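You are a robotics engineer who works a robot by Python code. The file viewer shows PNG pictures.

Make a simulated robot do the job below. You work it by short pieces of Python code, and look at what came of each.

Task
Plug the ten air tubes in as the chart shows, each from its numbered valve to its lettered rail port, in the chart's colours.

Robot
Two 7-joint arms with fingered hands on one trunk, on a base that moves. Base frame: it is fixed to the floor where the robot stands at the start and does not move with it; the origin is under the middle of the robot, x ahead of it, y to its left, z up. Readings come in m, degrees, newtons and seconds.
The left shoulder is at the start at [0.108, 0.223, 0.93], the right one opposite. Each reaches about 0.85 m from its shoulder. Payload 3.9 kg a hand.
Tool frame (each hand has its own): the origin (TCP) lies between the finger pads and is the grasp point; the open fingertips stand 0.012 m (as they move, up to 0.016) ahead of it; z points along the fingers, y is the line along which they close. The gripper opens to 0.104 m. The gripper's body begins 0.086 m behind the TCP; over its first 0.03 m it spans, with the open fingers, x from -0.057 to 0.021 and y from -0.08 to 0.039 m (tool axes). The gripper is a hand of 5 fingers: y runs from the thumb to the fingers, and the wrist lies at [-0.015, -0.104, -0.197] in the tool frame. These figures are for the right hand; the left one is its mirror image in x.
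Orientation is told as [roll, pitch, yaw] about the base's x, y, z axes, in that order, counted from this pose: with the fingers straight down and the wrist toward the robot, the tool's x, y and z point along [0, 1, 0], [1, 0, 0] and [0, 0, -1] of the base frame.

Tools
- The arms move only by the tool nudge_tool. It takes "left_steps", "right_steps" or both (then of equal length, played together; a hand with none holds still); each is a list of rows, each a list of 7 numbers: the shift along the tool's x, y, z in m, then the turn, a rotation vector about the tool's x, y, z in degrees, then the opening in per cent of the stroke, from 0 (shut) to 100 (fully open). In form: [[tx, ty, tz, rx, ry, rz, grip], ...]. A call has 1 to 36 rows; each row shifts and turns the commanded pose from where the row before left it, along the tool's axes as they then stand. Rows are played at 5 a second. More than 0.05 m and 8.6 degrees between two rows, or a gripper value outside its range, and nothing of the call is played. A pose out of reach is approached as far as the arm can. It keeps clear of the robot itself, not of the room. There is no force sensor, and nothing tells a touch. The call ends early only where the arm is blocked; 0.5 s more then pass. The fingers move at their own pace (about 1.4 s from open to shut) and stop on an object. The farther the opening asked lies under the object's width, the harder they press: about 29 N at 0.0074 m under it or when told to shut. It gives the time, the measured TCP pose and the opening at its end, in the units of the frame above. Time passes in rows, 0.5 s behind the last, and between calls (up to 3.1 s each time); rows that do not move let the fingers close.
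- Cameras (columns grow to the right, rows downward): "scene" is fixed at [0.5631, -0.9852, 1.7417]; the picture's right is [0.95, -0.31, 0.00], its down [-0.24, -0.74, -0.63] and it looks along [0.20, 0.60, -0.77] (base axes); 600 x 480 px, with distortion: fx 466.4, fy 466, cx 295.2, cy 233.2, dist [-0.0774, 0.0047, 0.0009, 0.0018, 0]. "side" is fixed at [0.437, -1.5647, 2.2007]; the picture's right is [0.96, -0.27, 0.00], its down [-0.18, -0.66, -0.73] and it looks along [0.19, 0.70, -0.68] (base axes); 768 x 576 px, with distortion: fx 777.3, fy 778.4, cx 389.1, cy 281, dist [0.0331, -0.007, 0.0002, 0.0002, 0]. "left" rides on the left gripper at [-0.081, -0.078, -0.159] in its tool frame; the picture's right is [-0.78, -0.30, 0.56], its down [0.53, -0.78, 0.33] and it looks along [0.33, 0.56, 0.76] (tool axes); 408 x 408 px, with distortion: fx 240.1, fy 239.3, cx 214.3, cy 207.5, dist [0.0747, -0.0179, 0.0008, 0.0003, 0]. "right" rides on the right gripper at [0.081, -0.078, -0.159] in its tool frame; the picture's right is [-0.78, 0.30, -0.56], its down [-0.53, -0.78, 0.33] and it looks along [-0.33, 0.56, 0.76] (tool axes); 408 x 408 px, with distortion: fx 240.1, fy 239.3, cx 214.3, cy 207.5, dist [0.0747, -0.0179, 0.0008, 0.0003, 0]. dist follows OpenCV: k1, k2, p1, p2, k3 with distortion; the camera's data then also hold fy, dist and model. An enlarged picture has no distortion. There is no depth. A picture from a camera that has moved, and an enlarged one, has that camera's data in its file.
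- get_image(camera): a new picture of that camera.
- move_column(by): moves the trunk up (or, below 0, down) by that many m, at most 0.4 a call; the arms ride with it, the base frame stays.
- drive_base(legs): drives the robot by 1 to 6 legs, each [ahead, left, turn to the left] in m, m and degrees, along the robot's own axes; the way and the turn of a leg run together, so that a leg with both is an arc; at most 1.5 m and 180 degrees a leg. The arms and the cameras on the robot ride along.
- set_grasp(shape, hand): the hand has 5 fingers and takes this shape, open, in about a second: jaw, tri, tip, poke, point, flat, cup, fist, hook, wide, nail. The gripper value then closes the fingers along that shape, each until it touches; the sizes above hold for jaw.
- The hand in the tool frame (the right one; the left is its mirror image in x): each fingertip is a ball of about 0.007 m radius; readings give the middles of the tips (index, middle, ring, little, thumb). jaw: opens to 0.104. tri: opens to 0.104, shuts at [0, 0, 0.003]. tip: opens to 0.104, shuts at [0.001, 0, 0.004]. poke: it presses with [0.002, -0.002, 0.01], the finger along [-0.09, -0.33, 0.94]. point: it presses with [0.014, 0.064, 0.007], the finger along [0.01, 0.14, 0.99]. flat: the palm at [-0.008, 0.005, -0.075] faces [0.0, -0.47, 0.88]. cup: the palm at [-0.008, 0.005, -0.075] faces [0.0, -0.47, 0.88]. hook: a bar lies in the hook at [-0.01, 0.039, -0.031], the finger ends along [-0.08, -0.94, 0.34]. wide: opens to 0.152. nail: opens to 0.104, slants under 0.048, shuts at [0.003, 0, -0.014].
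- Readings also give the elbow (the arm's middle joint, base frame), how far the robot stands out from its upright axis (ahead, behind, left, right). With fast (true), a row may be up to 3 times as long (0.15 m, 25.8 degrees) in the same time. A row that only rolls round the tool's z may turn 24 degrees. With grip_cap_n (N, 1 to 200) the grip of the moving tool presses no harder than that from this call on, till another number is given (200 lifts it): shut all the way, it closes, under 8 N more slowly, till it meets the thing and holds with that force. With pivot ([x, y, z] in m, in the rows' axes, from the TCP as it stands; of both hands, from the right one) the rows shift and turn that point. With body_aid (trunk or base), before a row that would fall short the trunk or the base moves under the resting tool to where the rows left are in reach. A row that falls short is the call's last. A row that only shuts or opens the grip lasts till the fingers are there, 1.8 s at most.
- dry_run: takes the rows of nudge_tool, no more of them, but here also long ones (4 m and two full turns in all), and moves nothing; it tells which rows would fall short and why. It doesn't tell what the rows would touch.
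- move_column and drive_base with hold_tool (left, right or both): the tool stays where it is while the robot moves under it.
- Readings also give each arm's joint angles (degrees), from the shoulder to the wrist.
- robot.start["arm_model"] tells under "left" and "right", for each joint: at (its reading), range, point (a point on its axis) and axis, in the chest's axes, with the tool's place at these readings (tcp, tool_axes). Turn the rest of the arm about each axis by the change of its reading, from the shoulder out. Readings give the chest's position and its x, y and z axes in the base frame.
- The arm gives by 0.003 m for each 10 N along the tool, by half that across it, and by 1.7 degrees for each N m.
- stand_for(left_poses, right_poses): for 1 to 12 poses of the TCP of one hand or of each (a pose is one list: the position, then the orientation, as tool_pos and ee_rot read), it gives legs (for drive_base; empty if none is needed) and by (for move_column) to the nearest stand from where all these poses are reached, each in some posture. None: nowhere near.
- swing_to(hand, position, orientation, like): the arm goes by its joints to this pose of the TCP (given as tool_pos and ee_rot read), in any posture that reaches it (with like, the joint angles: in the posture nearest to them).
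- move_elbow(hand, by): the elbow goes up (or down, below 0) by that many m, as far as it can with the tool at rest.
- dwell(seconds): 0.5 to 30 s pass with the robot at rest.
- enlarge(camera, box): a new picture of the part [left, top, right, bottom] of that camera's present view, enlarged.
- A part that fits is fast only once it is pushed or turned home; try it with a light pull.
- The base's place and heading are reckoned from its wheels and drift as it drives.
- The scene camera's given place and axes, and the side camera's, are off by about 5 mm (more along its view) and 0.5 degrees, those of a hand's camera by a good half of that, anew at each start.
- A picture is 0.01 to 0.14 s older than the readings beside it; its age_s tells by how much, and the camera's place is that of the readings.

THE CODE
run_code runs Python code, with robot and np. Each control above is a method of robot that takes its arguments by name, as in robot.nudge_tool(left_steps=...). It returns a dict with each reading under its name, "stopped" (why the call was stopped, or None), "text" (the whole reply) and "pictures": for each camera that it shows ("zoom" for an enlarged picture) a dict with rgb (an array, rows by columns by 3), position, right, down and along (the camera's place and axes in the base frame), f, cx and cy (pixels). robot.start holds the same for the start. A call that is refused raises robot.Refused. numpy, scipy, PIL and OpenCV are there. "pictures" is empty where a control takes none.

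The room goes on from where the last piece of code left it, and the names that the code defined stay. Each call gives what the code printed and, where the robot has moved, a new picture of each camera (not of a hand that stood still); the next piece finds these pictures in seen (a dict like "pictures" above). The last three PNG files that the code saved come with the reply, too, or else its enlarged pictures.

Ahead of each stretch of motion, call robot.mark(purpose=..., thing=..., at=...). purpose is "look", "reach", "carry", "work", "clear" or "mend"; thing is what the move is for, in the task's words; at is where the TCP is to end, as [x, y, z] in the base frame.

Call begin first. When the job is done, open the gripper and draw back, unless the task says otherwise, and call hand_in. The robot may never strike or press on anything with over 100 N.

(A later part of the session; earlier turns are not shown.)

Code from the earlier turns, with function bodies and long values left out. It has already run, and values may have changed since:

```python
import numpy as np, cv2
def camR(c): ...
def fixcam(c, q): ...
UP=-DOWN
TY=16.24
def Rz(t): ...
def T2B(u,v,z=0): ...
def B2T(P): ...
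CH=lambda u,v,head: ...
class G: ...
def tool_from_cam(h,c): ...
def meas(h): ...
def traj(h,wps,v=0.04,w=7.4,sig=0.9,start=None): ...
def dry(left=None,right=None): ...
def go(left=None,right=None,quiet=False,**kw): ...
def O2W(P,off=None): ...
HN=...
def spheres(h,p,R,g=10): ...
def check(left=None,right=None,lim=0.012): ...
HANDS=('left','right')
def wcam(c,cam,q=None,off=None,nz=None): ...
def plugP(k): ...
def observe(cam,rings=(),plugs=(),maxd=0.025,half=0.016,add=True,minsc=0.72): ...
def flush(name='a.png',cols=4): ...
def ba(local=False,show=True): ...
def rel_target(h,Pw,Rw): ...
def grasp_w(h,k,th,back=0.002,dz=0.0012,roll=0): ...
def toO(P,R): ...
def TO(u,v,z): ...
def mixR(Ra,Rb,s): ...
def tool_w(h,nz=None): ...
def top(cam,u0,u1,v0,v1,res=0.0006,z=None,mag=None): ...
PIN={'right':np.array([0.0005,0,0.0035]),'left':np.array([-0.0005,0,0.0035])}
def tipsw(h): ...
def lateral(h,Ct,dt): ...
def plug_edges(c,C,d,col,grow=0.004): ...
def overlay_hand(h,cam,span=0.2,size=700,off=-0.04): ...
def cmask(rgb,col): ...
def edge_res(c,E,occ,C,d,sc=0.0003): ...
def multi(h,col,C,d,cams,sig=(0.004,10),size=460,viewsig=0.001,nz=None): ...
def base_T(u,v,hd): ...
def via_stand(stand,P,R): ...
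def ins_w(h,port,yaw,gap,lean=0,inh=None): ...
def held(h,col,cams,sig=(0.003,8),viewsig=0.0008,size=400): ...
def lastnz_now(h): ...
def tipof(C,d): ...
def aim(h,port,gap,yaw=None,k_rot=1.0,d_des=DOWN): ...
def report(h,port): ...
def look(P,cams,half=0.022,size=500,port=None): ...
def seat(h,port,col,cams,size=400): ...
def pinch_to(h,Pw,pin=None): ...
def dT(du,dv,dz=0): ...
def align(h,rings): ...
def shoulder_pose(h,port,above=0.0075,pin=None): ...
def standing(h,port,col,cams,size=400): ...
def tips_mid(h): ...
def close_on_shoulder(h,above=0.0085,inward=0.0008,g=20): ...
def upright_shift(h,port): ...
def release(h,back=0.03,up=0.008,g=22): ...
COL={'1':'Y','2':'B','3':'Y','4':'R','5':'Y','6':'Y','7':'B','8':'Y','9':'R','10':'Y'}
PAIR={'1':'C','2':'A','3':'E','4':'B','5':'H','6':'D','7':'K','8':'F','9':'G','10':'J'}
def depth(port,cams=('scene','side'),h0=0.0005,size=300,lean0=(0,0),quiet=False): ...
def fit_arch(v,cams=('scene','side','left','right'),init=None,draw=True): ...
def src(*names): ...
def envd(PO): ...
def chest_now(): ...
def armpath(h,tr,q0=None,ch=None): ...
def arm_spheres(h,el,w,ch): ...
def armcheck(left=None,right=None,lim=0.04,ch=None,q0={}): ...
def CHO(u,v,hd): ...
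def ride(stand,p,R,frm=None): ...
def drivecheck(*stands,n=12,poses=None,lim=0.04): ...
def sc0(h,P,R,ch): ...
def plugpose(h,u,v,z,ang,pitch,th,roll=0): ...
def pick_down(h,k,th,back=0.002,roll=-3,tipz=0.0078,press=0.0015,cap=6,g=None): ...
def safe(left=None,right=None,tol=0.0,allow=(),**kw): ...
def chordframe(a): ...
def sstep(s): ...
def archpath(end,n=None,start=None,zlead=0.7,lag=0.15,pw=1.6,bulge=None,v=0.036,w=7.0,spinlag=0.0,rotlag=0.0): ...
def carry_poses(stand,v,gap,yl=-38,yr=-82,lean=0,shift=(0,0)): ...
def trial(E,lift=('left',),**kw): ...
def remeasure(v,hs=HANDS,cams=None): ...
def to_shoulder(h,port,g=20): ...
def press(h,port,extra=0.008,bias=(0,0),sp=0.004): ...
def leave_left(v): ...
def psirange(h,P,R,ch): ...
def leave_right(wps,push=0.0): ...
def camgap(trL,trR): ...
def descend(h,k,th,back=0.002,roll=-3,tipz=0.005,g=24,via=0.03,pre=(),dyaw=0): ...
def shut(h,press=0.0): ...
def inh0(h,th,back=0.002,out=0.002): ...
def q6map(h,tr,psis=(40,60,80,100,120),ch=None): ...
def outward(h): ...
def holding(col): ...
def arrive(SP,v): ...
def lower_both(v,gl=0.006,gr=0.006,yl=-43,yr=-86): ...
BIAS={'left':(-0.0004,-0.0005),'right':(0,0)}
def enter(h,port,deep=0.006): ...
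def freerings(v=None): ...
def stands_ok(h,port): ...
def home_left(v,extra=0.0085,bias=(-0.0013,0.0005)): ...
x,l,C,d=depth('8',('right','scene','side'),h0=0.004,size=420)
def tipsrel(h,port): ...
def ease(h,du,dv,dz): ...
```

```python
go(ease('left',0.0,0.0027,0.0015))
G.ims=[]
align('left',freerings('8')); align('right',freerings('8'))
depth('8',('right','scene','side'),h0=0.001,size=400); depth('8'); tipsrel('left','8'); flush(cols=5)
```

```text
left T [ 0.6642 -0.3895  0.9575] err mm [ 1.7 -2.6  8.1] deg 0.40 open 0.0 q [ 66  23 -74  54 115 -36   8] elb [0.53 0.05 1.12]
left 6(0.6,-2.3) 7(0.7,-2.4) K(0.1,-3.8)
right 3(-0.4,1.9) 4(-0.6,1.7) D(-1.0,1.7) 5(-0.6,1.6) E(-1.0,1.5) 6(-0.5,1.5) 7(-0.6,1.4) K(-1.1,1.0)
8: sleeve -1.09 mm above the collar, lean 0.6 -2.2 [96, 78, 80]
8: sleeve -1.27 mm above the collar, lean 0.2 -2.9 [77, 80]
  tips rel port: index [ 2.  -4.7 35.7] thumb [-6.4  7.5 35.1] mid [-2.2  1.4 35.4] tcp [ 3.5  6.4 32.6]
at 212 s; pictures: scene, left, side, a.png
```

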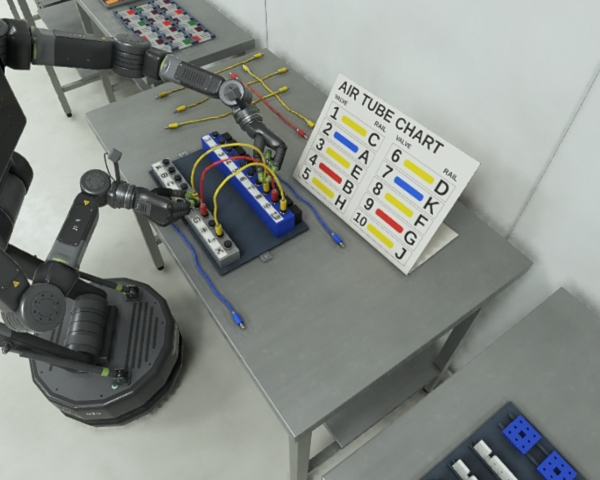

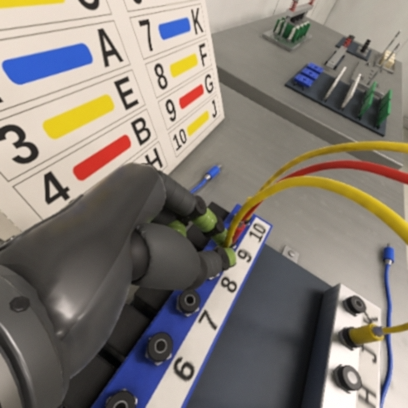

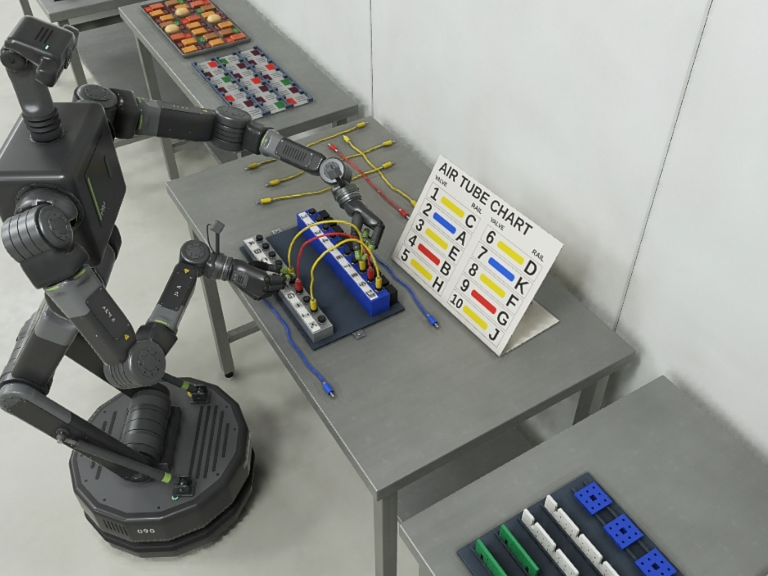

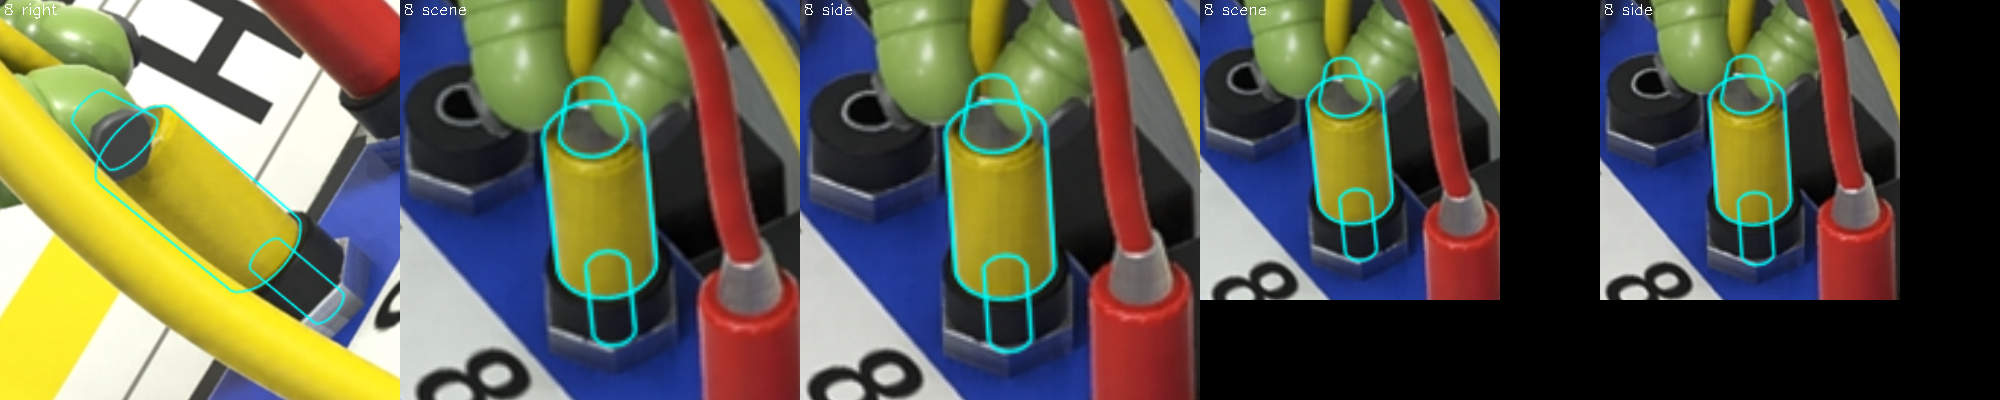

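```python
def view_tool(v):
    h=v['cam']; cw=wcam(v['c'],h,off=G.offs[v['stand']],nz=v.get('nz')); c0=fixcam(v['c'],G.Q[h]); p0,R0_=tool_from_cam(h,v['c'])
    Rd=camR(cw).T@camR(c0); return cw['position']+Rd@(p0-c0['position']),Rd@R0_,p0
m=np.array([0,-0.001,0.0033])
for h in HANDS:
  for v in G.views:
    if v['cam']!=h: continue
    p,R,p0=view_tool(v); q=p+R@m; k=min(G.po,key=lambda k:np.linalg.norm(G.po[k]-q)); e=B2T(q-G.po[k])*1000
    if np.hypot(*e[:2])<12 and e[2]<52: print(h,v['stand'],k,e.round(1),'O',B2T(p0).round(4),len(v['obs']))
```

```text
left 3 10 [-4.4 -1.5 31.1] O [ 0.6535 -0.4708  0.957 ] 1
left 3 10 [-6.1 -5.3 14. ] O [ 0.6516 -0.4757  0.9402] 1
left 3 10 [-1.1 -0.  41.2] O [ 0.6567 -0.4701  0.9673] 1
left 5 9 [-1.2  2.7 33.8] O [ 0.664  -0.4292  0.9598] 2
left 5 9 [-1.4  4.2 24.4] O [ 0.6623 -0.4281  0.951 ] 3
left 5 9 [-2.2  1.6 41.5] O [ 0.6625 -0.43    0.969 ] 2
left 5 9 [-1.2 -0.5 33.9] O [ 0.6636 -0.4305  0.96  ] 3
left 7 8 [ 1.   4.6 32.7] O [ 0.6651 -0.3874  0.9592] 2
left 7 8 [ 0.5  3.3 22.9] O [ 0.6628 -0.3902  0.95  ] 2
left 7 8 [-3.3 -2.6 40.7] O [ 0.6604 -0.3958  0.9671] 2
left 7 8 [ 0.3  1.1 36. ] O [ 0.6637 -0.3934  0.9626] 3
left 7 8 [ 1.2  2.8 34.6] O [ 0.6643 -0.3902  0.9607] 3
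left 7 8 [ 0.9  5.3 30.6] O [ 0.6642 -0.3895  0.9575] 3
right 3 J [ 4.4 -1.7 33.8] O [ 0.5023 -0.4352  0.9364] 7
right 3 J [ 3.6 -1.5 34.6] O [ 0.5016 -0.4363  0.938 ] 6
right 3 J [ 4.4 -1.7 34.5] O [ 0.5012 -0.4363  0.9383] 6
right 3 J [ 4.6 -1.5 28.1] O [ 0.5027 -0.4353  0.9324] 6
right 3 J [ 4.  -1.  20.6] O [ 0.5006 -0.4356  0.9235] 6
right 3 J [-1.4  1.2 39.7] O [ 0.4963 -0.4337  0.9434] 6
right 5 G [-4.1 -2.4 35.5] O [ 0.4991 -0.3612  0.9391] 8
right 5 G [-4.2 -2.9 23. ] O [ 0.4995 -0.3616  0.9263] 8
right 5 G [ 2.4  0.9 40.4] O [ 0.5063 -0.3578  0.943 ] 6
right 5 G [ 1.7 -1.  32.2] O [ 0.5042 -0.3586  0.936 ] 6
right 7 F [-2.4 -2.6 32.2] O [ 0.4993 -0.3229  0.9356] 8
right 7 F [-2.8 -1.2 22.5] O [ 0.499  -0.3213  0.9251] 8
right 7 F [-3.6 -0.3 22.5] O [ 0.4977 -0.3206  0.9256] 8
right 7 F [-3.7 -0.6 22.8] O [ 0.4976 -0.321   0.9259] 8
right 7 F [-3.2 -0.9 22.4] O [ 0.4977 -0.3199  0.9258] 8
at 212 s; pictures: none, as the robot has not moved
```

```python
trL=leave_left('8')
robot.mark(purpose='clear',thing='yellow air tube',at=[float(x) for x in O2W(trL[-1][0])])
safe(trL,allow=('ports','arches')); G.done.add('8')
robot.mark(purpose='work',thing='yellow air tube',at=[float(x) for x in G.po['F']+UP*0.035])
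trR=to_shoulder('right','F',g=18); safe(right=trR,allow=('ports','arches'))
G.ims=[]
observe('left',rings=freerings('8'),half=0.005); align('right',freerings('8'))
standing('right','F','Y',('right','left','scene','side')); depth('8'); depth('9'); flush()
```

```text
check(12 rows): clear
arms: clear | left end q [ 71  30 -67  39 130 -77 -23] elb [0.54 0.08 1.15]
left T [ 0.683  -0.2384  1.0111] err mm [ 0.9 -0.4  1.1] deg 0.12 open 0.0268 q [ 69  31 -63  42 127 -77 -21] elb [0.54 0.09 1.15]
check(7 rows): right ports itip 6.6mm@1; right ports idip 5.1mm@1; right arches idip 8.6mm@6
arms: clear | right end q [ 25  17 -70 112 -40 -88 152] elb [ 0.1  -0.44  0.96]
right T [ 0.5048 -0.3192  0.945 ] err mm [ 0.8 -1.5  0.2] deg 0.26 open 0.0192 q [ 25  16 -70 112 -41 -88 152] elb [ 0.1  -0.43  0.95]
left 2(0.4,-1.8) 3(0.4,-1.9) C(-0.2,-2.1) 5(0.5,-2.1) 7(0.5,-2.3) H(0.0,-2.9) K(0.1,-3.3)
right 3(1.4,-0.8) 4(1.5,-0.9) D(1.2,-1.3) 5(1.6,-1.0) E(1.3,-1.4) 6(1.5,-1.0) 7(1.7,-1.0) K(1.5,-1.3)
  right -> F: tip off (u,v) 0.32 0.08, height -3.60 mm; lean -1.6 -3.2 deg
  plug against the tips: outward -0.1, along 0.4, across 0.2 mm
   [193, 162, 35, 33] [[0.4, 0.2], [-0.0, -0.3], [0.1, -0.2], [0.0, -0.2]]
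8: sleeve -0.86 mm above the collar, lean -1.3 -5.0 [92, 93]
9: sleeve -1.22 mm above the collar, lean -2.1 -3.3 [91, 95]
at 219 s; pictures: scene, right, left, side, a.png
```

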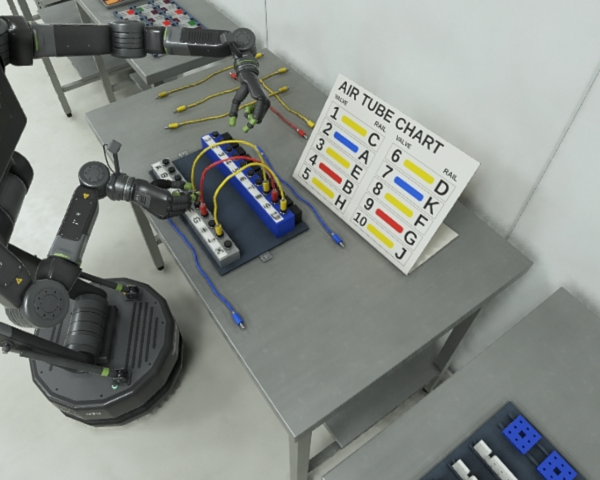

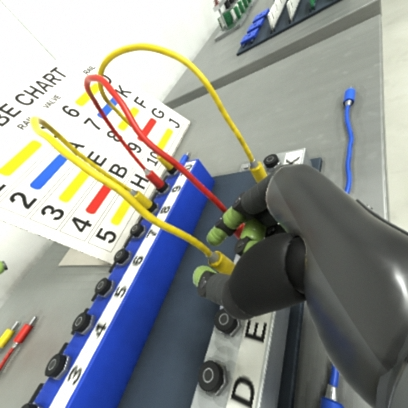

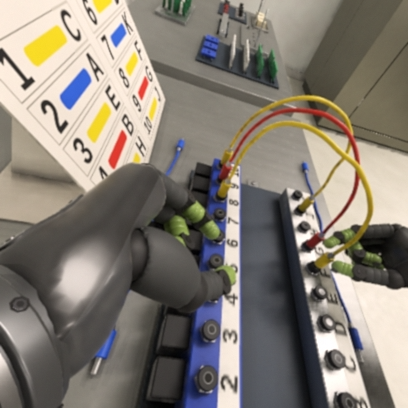

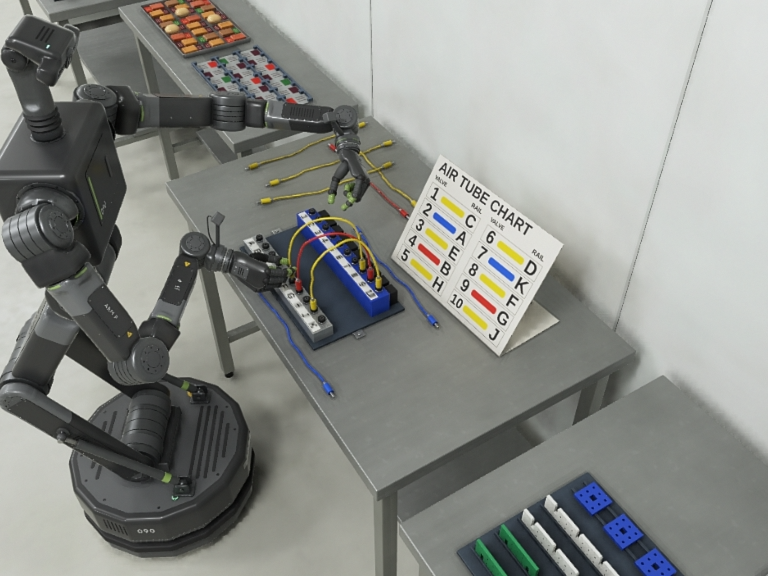

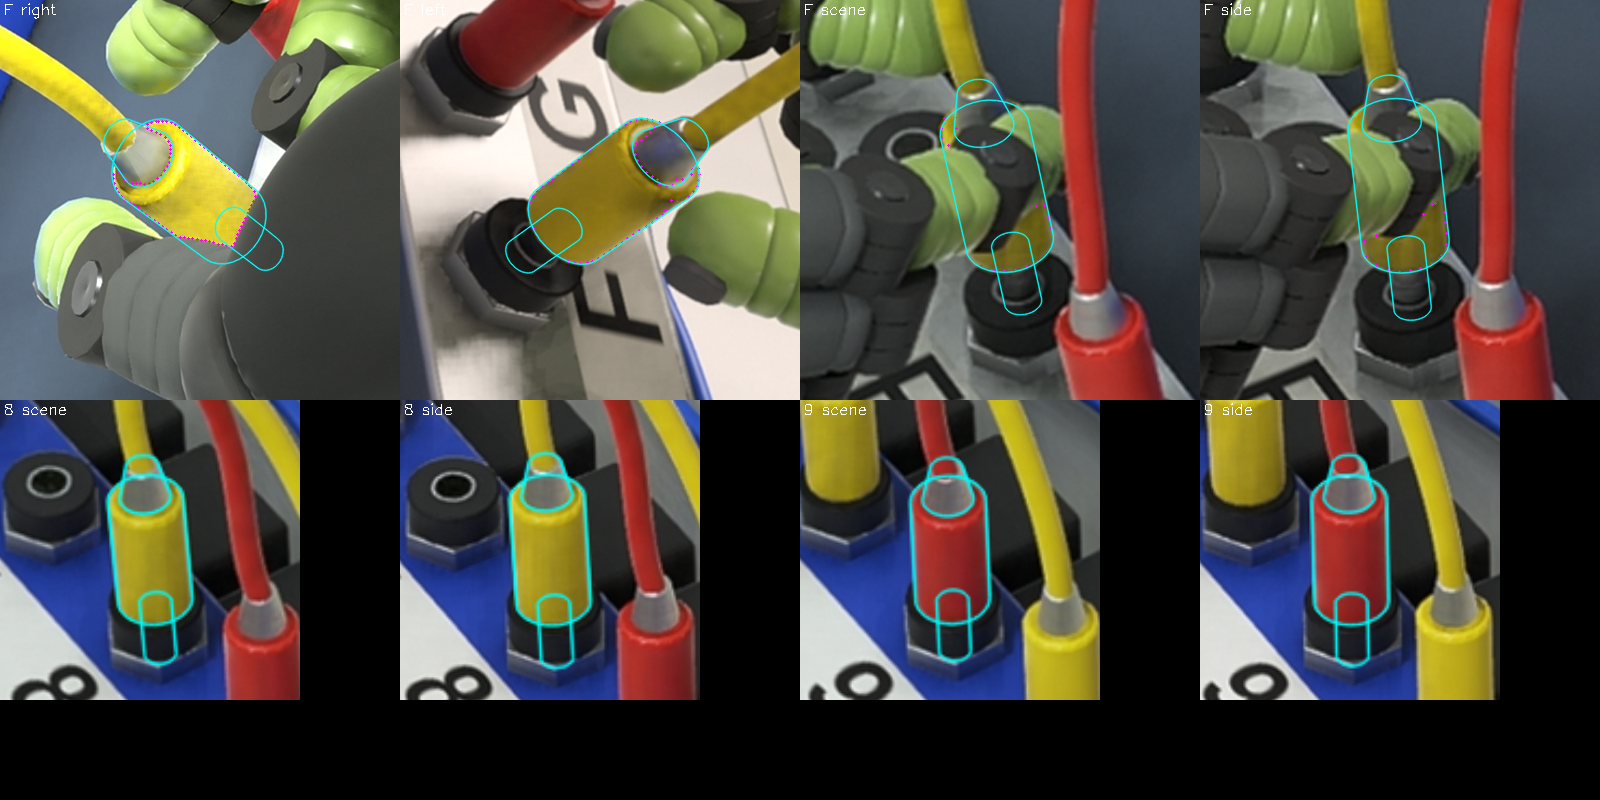

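```python
def pressed(h,port,v,h0=0.0005):
    o='left' if h=='right' else 'right'
    observe(o,rings=freerings(v),half=0.006); align(h,freerings(v))
    r=depth(port,(o,'scene','side'),h0=h0,size=360); tipsrel(h,port); print('  give %.1f'%((meas(h)[0]-G.cmd[h][0])[2]*1000)); return r
G.ims=[]
safe(right=press('right','F',extra=0.0085,bias=(-0.0003,0)),allow=('ports','arches'),grip_cap_n=12)
pressed('right','F','8'); flush()
```

```text
shift [-1.7 -2.2  0. ] remaining 9.1
check(10 rows): right arches idip 9.8mm@5; right ports idip 6.9mm@9; right ports itip 11.4mm@9
arms: clear | right end q [ 24  17 -71 110 -41 -86 154] elb [ 0.09 -0.44  0.95]
right T [ 0.5035 -0.3204  0.9355] err mm [ 0.4 -0.4  6.7] deg 0.69 open 0.0 q [ 25  17 -71 111 -42 -86 154] elb [ 0.09 -0.44  0.95]
left 2(-1.2,-1.3) 3(-1.2,-1.4) C(-2.2,-1.8) 5(-1.1,-1.8) 7(-1.1,-2.1) H(-2.0,-3.1) K(-2.0,-3.6)
right 3(0.0,1.0) 4(0.1,1.0) D(0.2,1.0) 5(0.2,1.0) E(0.1,0.9) 6(0.3,1.0) 7(0.3,1.0) K(0.2,0.8)
F: sleeve 0.01 mm above the collar, lean 0.5 -2.3 [126, 55, 58]
  tips rel port: index [ 2.2 -6.2 33.1] thumb [ 1.3  9.6 33.3] mid [ 1.7  1.7 33.2] tcp [-1.6 -1.7 33.7]
  give 6.7
at 221 s; pictures: scene, right, side, a.png
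```

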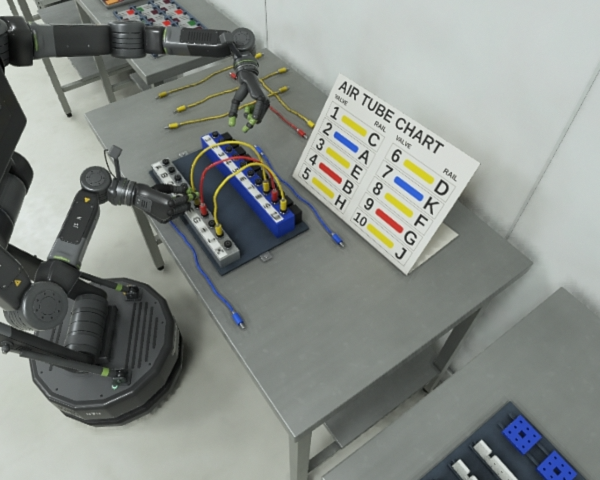

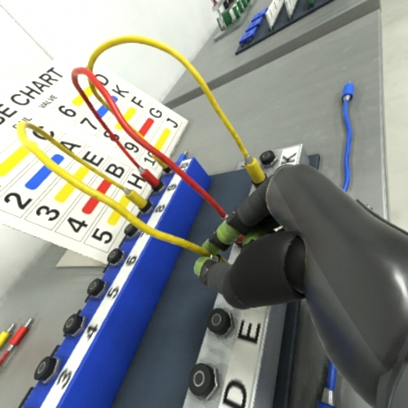

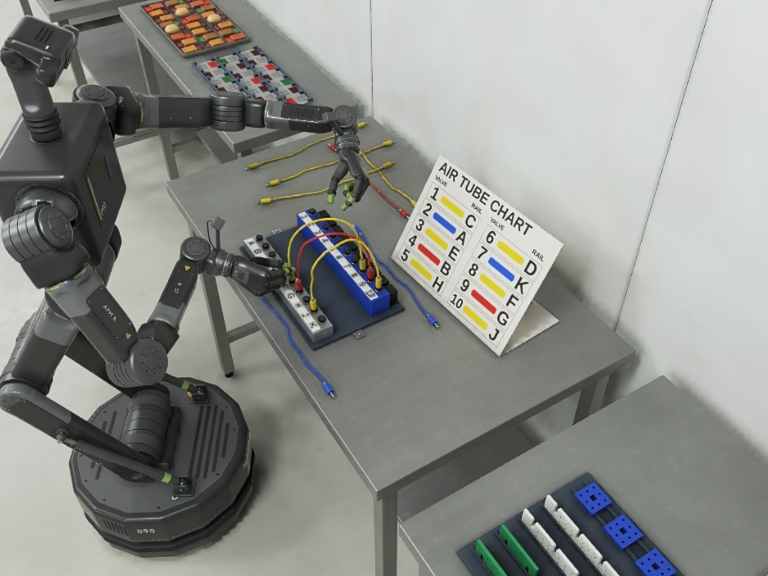

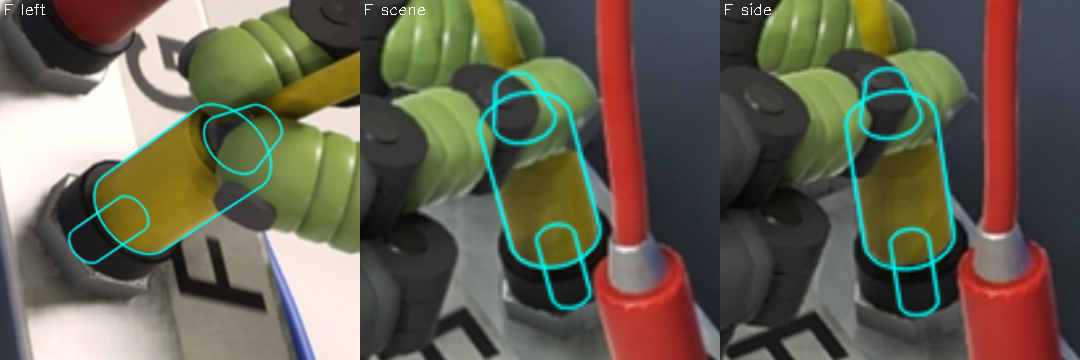

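```python
def more(h,dz,du=0,dv=0):
    p,R=G.cmd[h]; s=dT(du,dv)-UP*dz; return [(p+s*0.5,R,0),(p+s,R,0)]
G.ims=[]; go(right=more('right',0.002)); pressed('right','F','8')
fit_arch('8',cams=('scene','side','left')); flush(cols=3)
```

```text
right T [ 0.5035 -0.3201  0.9349] err mm [ 0.3 -0.1  8.2] deg 0.92 open 0.0 q [ 25  17 -71 110 -42 -86 154] elb [ 0.1  -0.43  0.96]
left 2(-1.3,-1.3) 3(-1.3,-1.5) C(-2.2,-1.9) 5(-1.2,-1.8) 7(-1.2,-2.1) H(-2.1,-3.2) K(-2.0,-3.7)
right 3(-0.0,1.5) 4(-0.2,1.4) D(-0.3,1.4) 5(-0.2,1.3) E(-0.3,1.3) 6(-0.0,1.3) 7(-0.2,1.3) K(-0.5,1.2)
F: sleeve -0.21 mm above the collar, lean -0.2 -2.1 [124, 53, 58]
  tips rel port: index [ 2.7 -6.5 32.5] thumb [ 1.7  9.4 32.7] mid [ 2.2  1.5 32.6] tcp [-1.2 -1.9 33. ]
  give 8.2
arch 8 top [ 0.6   -0.356  1.07 ] len 0.346
at 222 s; pictures: scene, side, a.png
```

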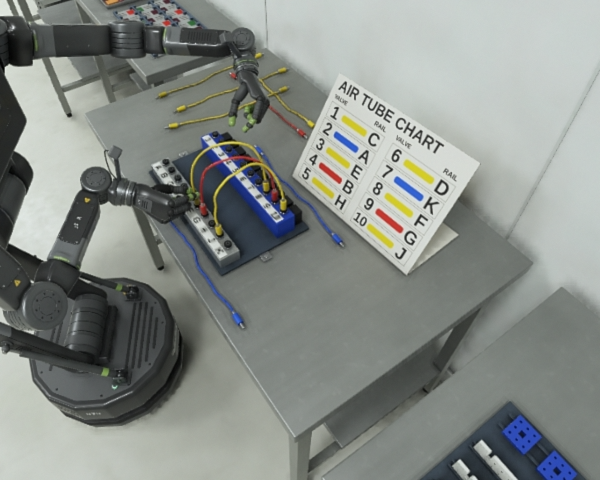

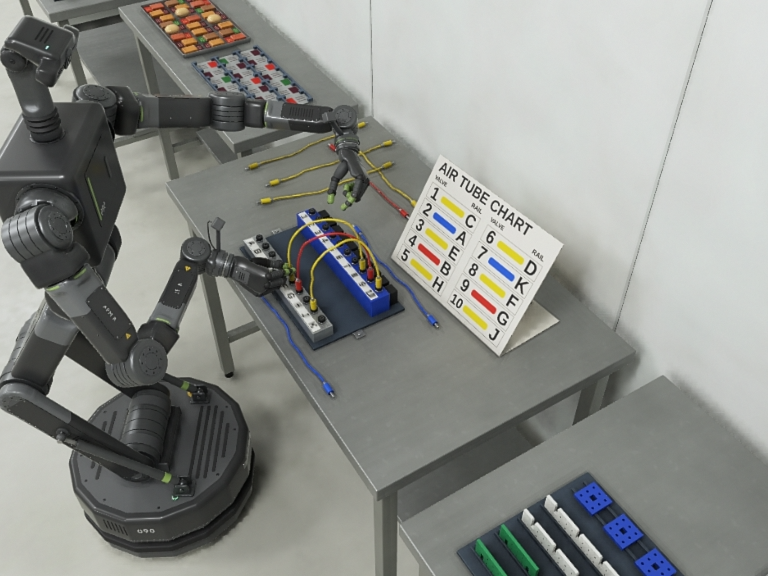

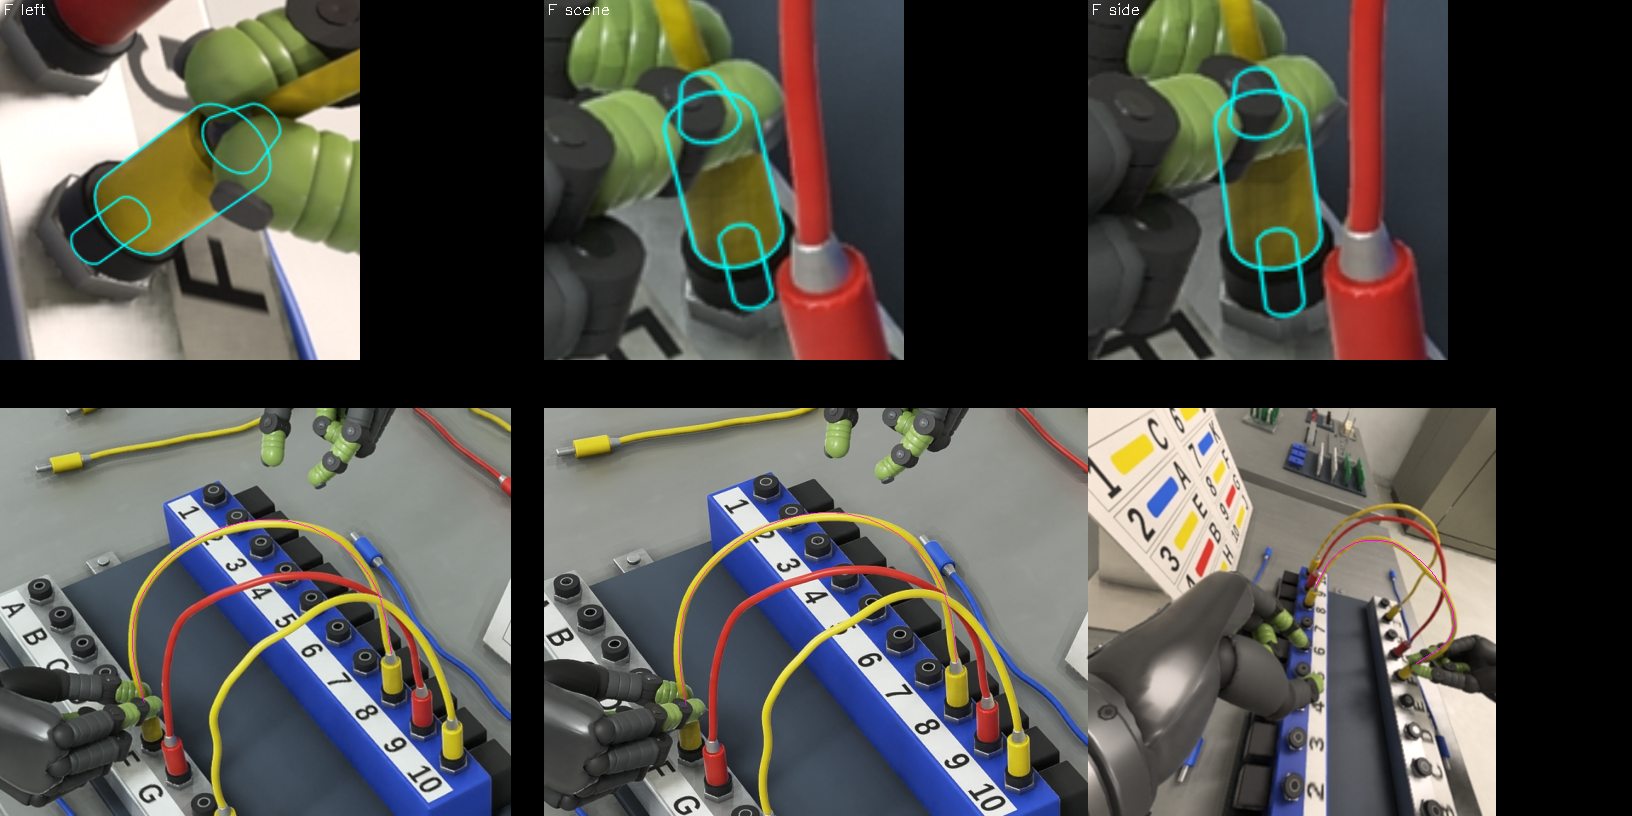

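```python
G.done.add('F')
G.ims=[]
for z in (0.895,0.905,0.913):
    G.ims.append(np.hstack([top('left',0.64,0.78,-0.25,-0.09,res=0.0005,z=z),top('side',0.64,0.78,-0.25,-0.09,res=0.0005,z=z)]))
flush(cols=1)
def handclear(h,P,R,g=24):
    p,R=toO(P,R); s,r=spheres(h,p,R,g); return ' '.join('%s:%s %.0f'%(k,HN[(v-r).argmin()],(v-r).min()*1000) for k,v in envd(s).items() if (v-r).min()<0.04 and k!='table')
for th in (55,60,65):
    P,R=grasp_w('left','B1l',th,roll=-3); print(th,handclear('left',P,R),[psirange('left',P,R,CH(*st)) for st in ((0.23,-0.07,-13),(0.113,-0.102,-29))])
    inh0('left',th); print('   ins',handclear('left',*ins_w('left','7',-43,-0.004),g=9))
```

```text
55 valves:tcmc -4 ports:cam 2 arches:cam 11 [(np.float64(0.4479212933650388), (45, 100)), (np.float64(0.5533246287433735), (-20, 135))]
   ins valves:lpip 16 ports:itip 17 arches:itip 25
60 valves:tmcp -2 ports:cam 16 arches:cam 19 [(np.float64(0.7541052607029466), (29, 119)), (np.float64(0.8126290875408971), (-20, 135))]
   ins valves:lpip 10 ports:itip 17 arches:itip 25
65 valves:tmcp -2 ports:flange 28 arches:cam 28 [(np.float64(1.026156861233352), (20, 135)), (np.float64(1.164658325213748), (-20, 135))]
   ins valves:lpip 5 ports:itip 16 arches:itip 25
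at 222 s; pictures: a.png
```

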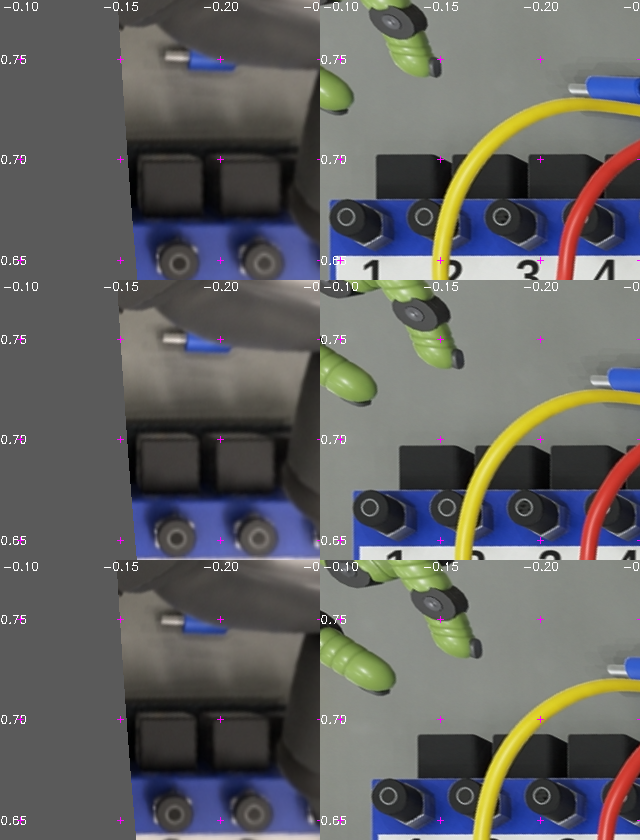

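```python
s=open('lib10.py').read().replace("o['valves']=boxd(P,(a[0]-0.040,b[1]-0.03,zt),(a[0]+0.048,a[1]+0.03,a[2]-0.011))","o['valves']=np.minimum(boxd(P,(a[0]-0.040,b[1]-0.03,zt),(a[0]+0.015,a[1]+0.03,a[2]-0.011)),boxd(P,(a[0],b[1]-0.02,zt),(a[0]+0.047,a[1]+0.02,0.897)))"); open('lib10.py','w').write(s); exec(s)
P,R=grasp_w('left','B1l',63,roll=-3,dz=0); print(handclear('left',P,R))
inh0('left',63); print('   ins',handclear('left',*ins_w('left','7',-43,-0.004),g=9))
Pe,Re=plugpose('left',0.80,0.215,0.885,88,10,63,-3); Pr,Rr=plugpose('right',0.78,-0.17,G.zp,-92,0,62,-3); print(handclear('right',Pr,Rr))
for st in [(0.23,-0.07,-13),(0.23,-0.03,-18),(0.24,0.0,-25),(0.22,-0.05,-20),(0.2,-0.05,-15),(0.24,-0.02,-20)]:
    ch=CH(*st); print(st,[(round(float(a),2),b) for a,b in (psirange('left',P,R,ch),psirange('left',Pe,Re,ch),psirange('right',Pr,Rr,ch))])
```

```text
valves:tmcp -1 ports:cam 23 arches:cam 24
   ins valves:lpip 23 ports:ttip 17 arches:itip 25
valves:tmcp 25
(0.23, -0.07, -13) [(0.92, (20, 130)), (2.78, (-135, 125)), (1.18, (10, 140))]
(0.23, -0.03, -18) [(0.76, (29, 125)), (2.49, (-135, 119)), (1.23, (10, 140))]
(0.24, 0.0, -25) [(1.0, (20, 135)), (2.01, (-135, 119)), (1.1, (14, 135))]
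(0.22, -0.05, -20) [(1.03, (10, 135)), (2.54, (-135, 119)), (0.82, (25, 125))]
(0.2, -0.05, -15) [(0.6, (35, 119)), (3.12, (-135, 125)), (1.06, (14, 135))]
(0.24, -0.02, -20) [(0.83, (25, 130)), (2.24, (25, 119)), (1.24, (10, 140))]
at 222 s; pictures: none, as the robot has not moved
```

```python
def descend(h,k,th,back=0.002,roll=-3,tipz=0.005,g=24,via=0.03,pre=(),dyaw=0,shift=(0,0),viashift=(0,0)):
    Pw,Rw=grasp_w(h,k,th,back=back,dz=tipz-G.rs,roll=roll); Rw2=Rz(np.radians(dyaw))@Rw; Pw=Pw+Rw@PIN[h]-Rw2@PIN[h]+T2B(*shift); pg,rg=rel_target(h,Pw,Rw2)
    wps=[(w[0],mixR(G.cmd[h][1],rg,w[1]),g) for w in pre]; inh0(h,th,back)
    return traj(h,wps+[(pg+UP*via+dT(*viashift),rg,g),(pg+UP*0.008,rg,g,0.014),(pg,rg,g,0.005)],sig=0.6),Pw
G.ims=[]
observe('left',rings=freerings(),plugs=['B1l'],half=0.006); ba(local=True,show=False); print(B2T(plugP('B1l')),np.degrees(G.PL['B1l'][2])-TY)
trL,Pl=descend('left','B1l',63,roll=-1.5,g=21,via=0.04,dyaw=3,shift=(0.002,0),viashift=(0.005,0.005),pre=[(TO(0.74,-0.19,0.97),0.6)],back=0.001)
S3=(0.22,-0.02,-23)
_,rr=via_stand(S3,Pr,Rr)
trR=leave_right([(TO(0.45,-0.285,1.0),mixR(G.cmd['right'][1],rr,0.3),24)])
check(trL,trR); armcheck(trL,trR); dry(trL,trR)
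```

```text
left 2(-1.2,-1.4) 3(-1.2,-1.5) C(-2.2,-1.9) 5(-1.2,-1.8) 7(-1.1,-2.2) H(-2.0,-3.2) K(-1.9,-3.7) B1l(-0.7,-1.4,0.5deg) rim 0.39 REJECTED
[ 0.7559 -0.2015  0.8575] 87.4303040454216
check(20 rows): right ports ttip -2.7mm@0; right ports idip 6.4mm@0; right arches ttip 1.8mm@2; right arches idip 7.7mm@3; left table ttip -2.8mm@19; left valves tmcp 4.4mm@19; left table idip 8.6mm@19
arms: left arches 30@16 | left end q [  75   11 -102   46   43  -80   71] elb [ 0.52 -0.03  1.15] | right end q [  31   15  -70  130  -29 -104  107] elb [ 0.12 -0.44  0.97]
dry(20 rows): every row is in reach
left fingertips at the last pose, as now bent (base frame): [[0.804, 0.033, 0.855], [0.784, 0.01, 0.904], [0.778, 0.02, 0.918], [0.774, 0.026, 0.929], [0.765, 0.02, 0.855]]
right fingertips at the last pose, as now bent (base frame): [[0.517, -0.142, 0.999], [0.468, -0.159, 1.035], [0.455, -0.169, 1.03], [0.446, -0.177, 1.025], [0.507, -0.13, 0.995]]
at 222 s; pictures: scene, side, 2034_zoom.png, 2035_zoom.png, 2036_zoom.png
```

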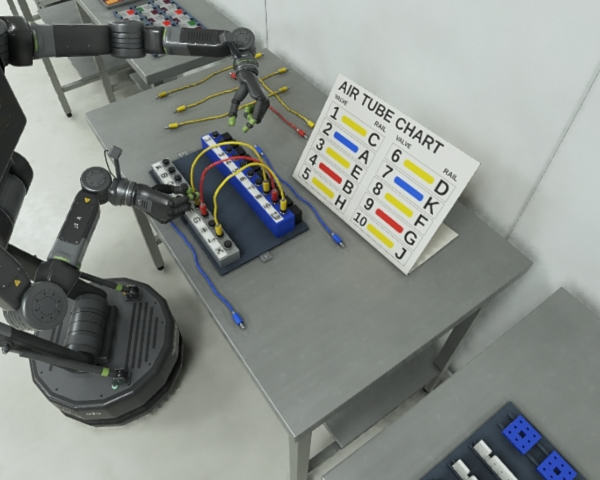

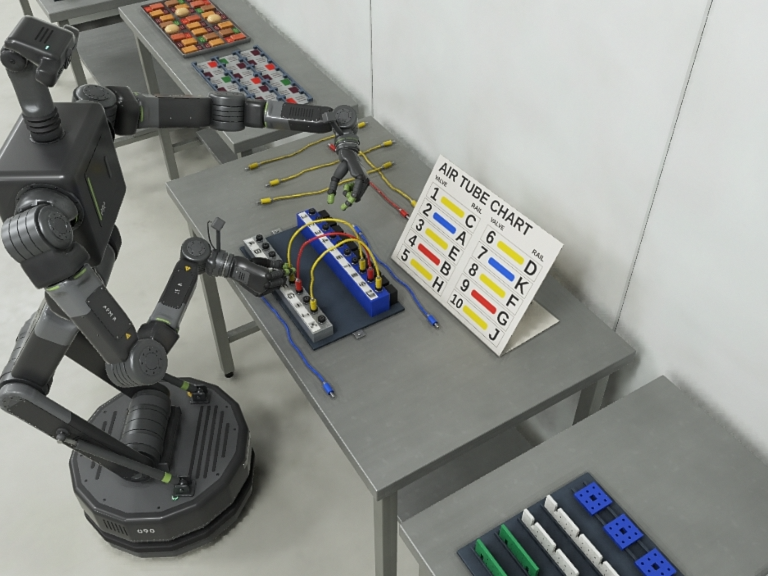

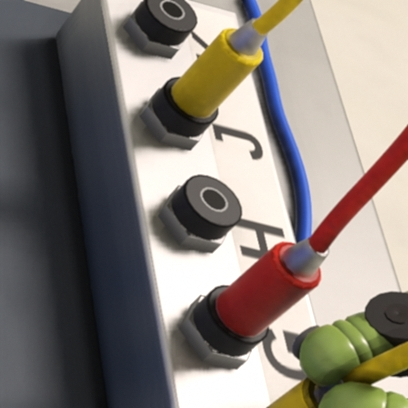

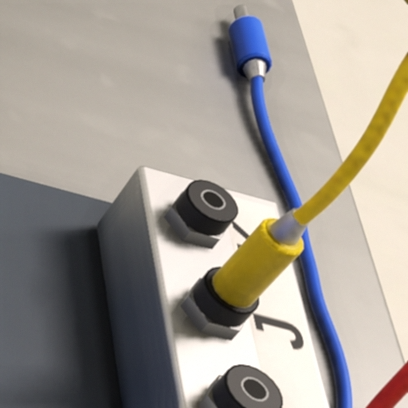

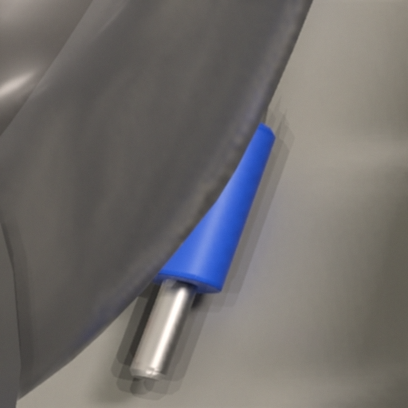

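```python
def hover(h,k,th,up=0.028,**kw):
    tr,Pw=descend(h,k,th,**kw); pg,rg,g=tr[-1]
    wps=[(w[0],mixR(G.cmd[h][1],rg,w[1]),g) for w in kw.get('pre',())]
    return traj(h,wps+[(pg+UP*(up+0.015)+dT(*kw.get('viashift',(0,0))),rg,g),(pg+UP*up,rg,g,0.02)],sig=0.8),Pw
kwB=dict(roll=-1.5,g=21,dyaw=3,shift=(0.002,0),back=0.001)
trL,Pl=hover('left','B1l',63,viashift=(0.005,0.005),pre=[(TO(0.74,-0.19,0.97),0.6)],**kwB)
robot.mark(purpose='reach',thing='blue air tube',at=[float(x) for x in Pl])
safe(trL,trR,allow=('ports','arches'))
G.ims=[]
observe('left',rings=freerings(),plugs=['B1l'],half=0.006); observe('right',rings=freerings(),half=0.006); ba(local=True,show=False); print(B2T(plugP('B1l')),np.degrees(G.PL['B1l'][2])-TY)
for k in 'FG': depth(k)
flush(cols=5)
```

```text
check(17 rows): right ports ttip -2.7mm@0; right ports idip 6.4mm@0; right arches ttip 1.8mm@2; right arches idip 7.7mm@3
arms: left arches 28@16 | left end q [  78   13 -101   50   44  -83   71] elb [ 0.53 -0.02  1.17] | right end q [  31   15  -70  130  -29 -104  107] elb [ 0.12 -0.44  0.97]
left T [ 0.76   -0.1951  0.8855] err mm [-0.3 -0.1 -0.2] deg 0.31 open 0.022 q [  81   13 -109   52   50  -81   74] elb [ 0.53 -0.02  1.18]
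right T [ 0.4531 -0.2783  1.001 ] err mm [ 0.6 -0.1  1. ] deg 0.21 open 0.0247 q [  35   16  -74  130  -26 -107  112] elb [ 0.14 -0.45  0.98]
left B1l(0.0,-2.6,2.1deg) rim 0.37 REJECTED
right 2(0.3,0.9) B(0.2,0.6) 3(0.6,0.9) C(0.3,0.5) 4(0.7,0.8) D(0.4,0.4) 5(0.6,0.7) E(0.5,0.3) 6(0.8,0.6) 7(0.9,0.5) H(0.7,-0.1)
[ 0.7559 -0.2015  0.8575] 87.4303040454216
F: sleeve -0.85 mm above the collar, lean -0.3 -5.3 [91, 92]
G: sleeve -0.80 mm above the collar, lean -0.3 -4.5 [90, 94]
at 226 s; pictures: scene, right, left, side, a.png
```

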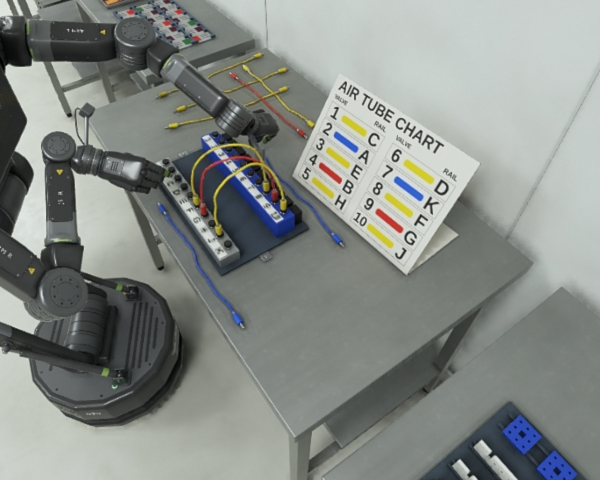

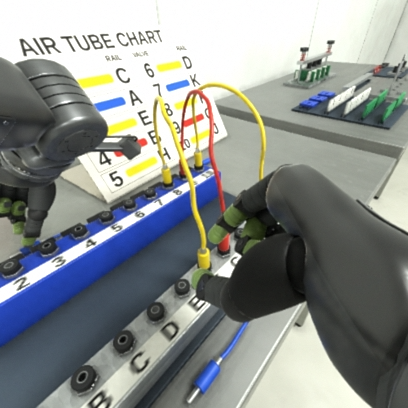

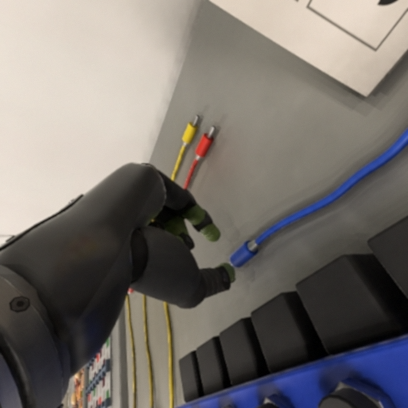

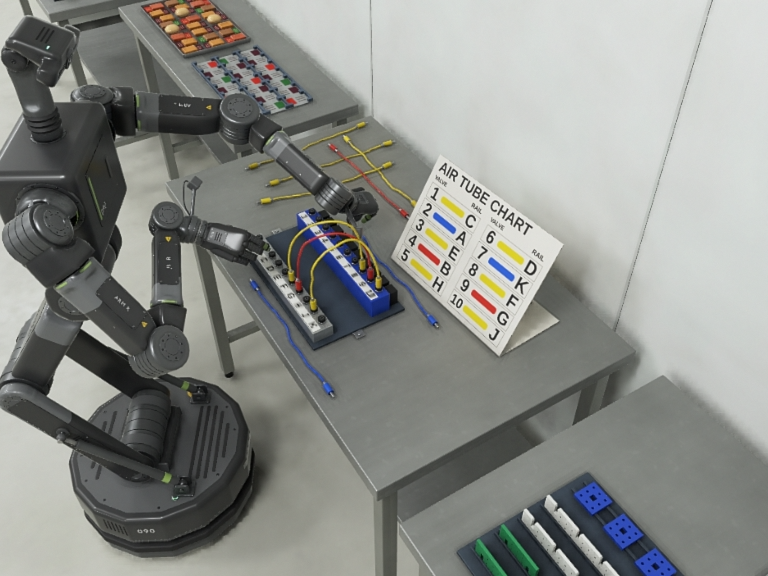

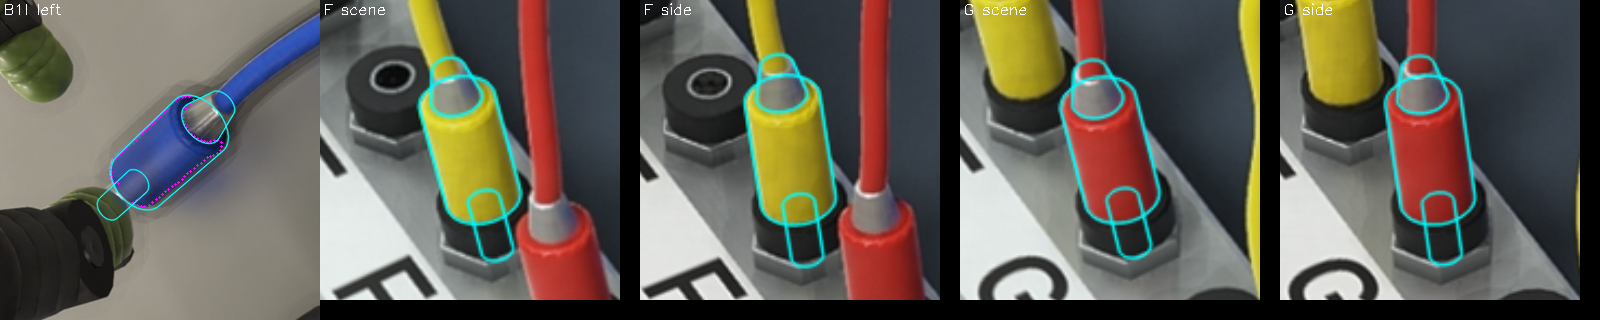

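```python
p,R=G.cmd['left']; pg=p-UP*0.028+dT(-0.0007,-0.001)
trL=traj('left',[(pg+UP*0.008,R,21,0.012),(pg,R,21,0.005)],sig=0.6)
safe(trL,grip_cap_n=8)
print([ (B2T(t)-[0,0,G.zt]).round(4) for t in tipsw('left')])
G.ims=[]; look(plugP('B1l'),('left','right'),half=0.035,size=400)
e=(meas('left')[0]-G.cmd['left'][0])[2]; print('give',e)
if 0.0015<e<0.006:
    go(shut('left')); inh0('left',63)
    held('left','B',('left','right'),sig=(0.002,4)); lateral('left',*G.inh['left']); print([ (B2T(t)-[0,0,G.zt]).round(4) for t in tipsw('left')],B2T(G.plug['left'][0]))
flush()
```

```text
check(5 rows): left valves tmcp 3.7mm@4; left table ttip -2.8mm@4; left table idip 8.6mm@4
arms: left arches 28@0 | left end q [  78   10 -110   46   50  -78   74] elb [ 0.52 -0.04  1.16]
left T [ 0.7588 -0.1983  0.861 ] err mm [-0.1 -2.4  3.3] deg 0.40 open 0.0233 q [  78   10 -109   47   49  -79   74] elb [ 0.52 -0.02  1.17]
[array([ 0.7744, -0.2061,  0.0075]), array([ 0.7376, -0.2045,  0.0083])]
give 0.0032951223550343745
left T [ 0.7612 -0.1965  0.8615] err mm [1.7 0.1 3.8] deg 0.52 open 0.0095 q [  78   10 -109   47   49  -79   74] elb [ 0.53 -0.03  1.16]
left in hand [ 2.  -0.6  7.3] theta 63.5 side -0.0 dirT [-0.004  1.     0.012] sd [0.8 0.7 0.8 0.8 0.2] shift [[0.4, 0.2], [-0.1, -0.6]] [85, 74]
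  plug against the tips: outward 2.6, along 3.6, across 0.3 mm
[array([ 0.7706, -0.2053,  0.0077]), array([ 0.7465, -0.2041,  0.0084])] [ 0.7587 -0.2011  0.8557]
at 228 s; pictures: scene, left, side, a.png
```

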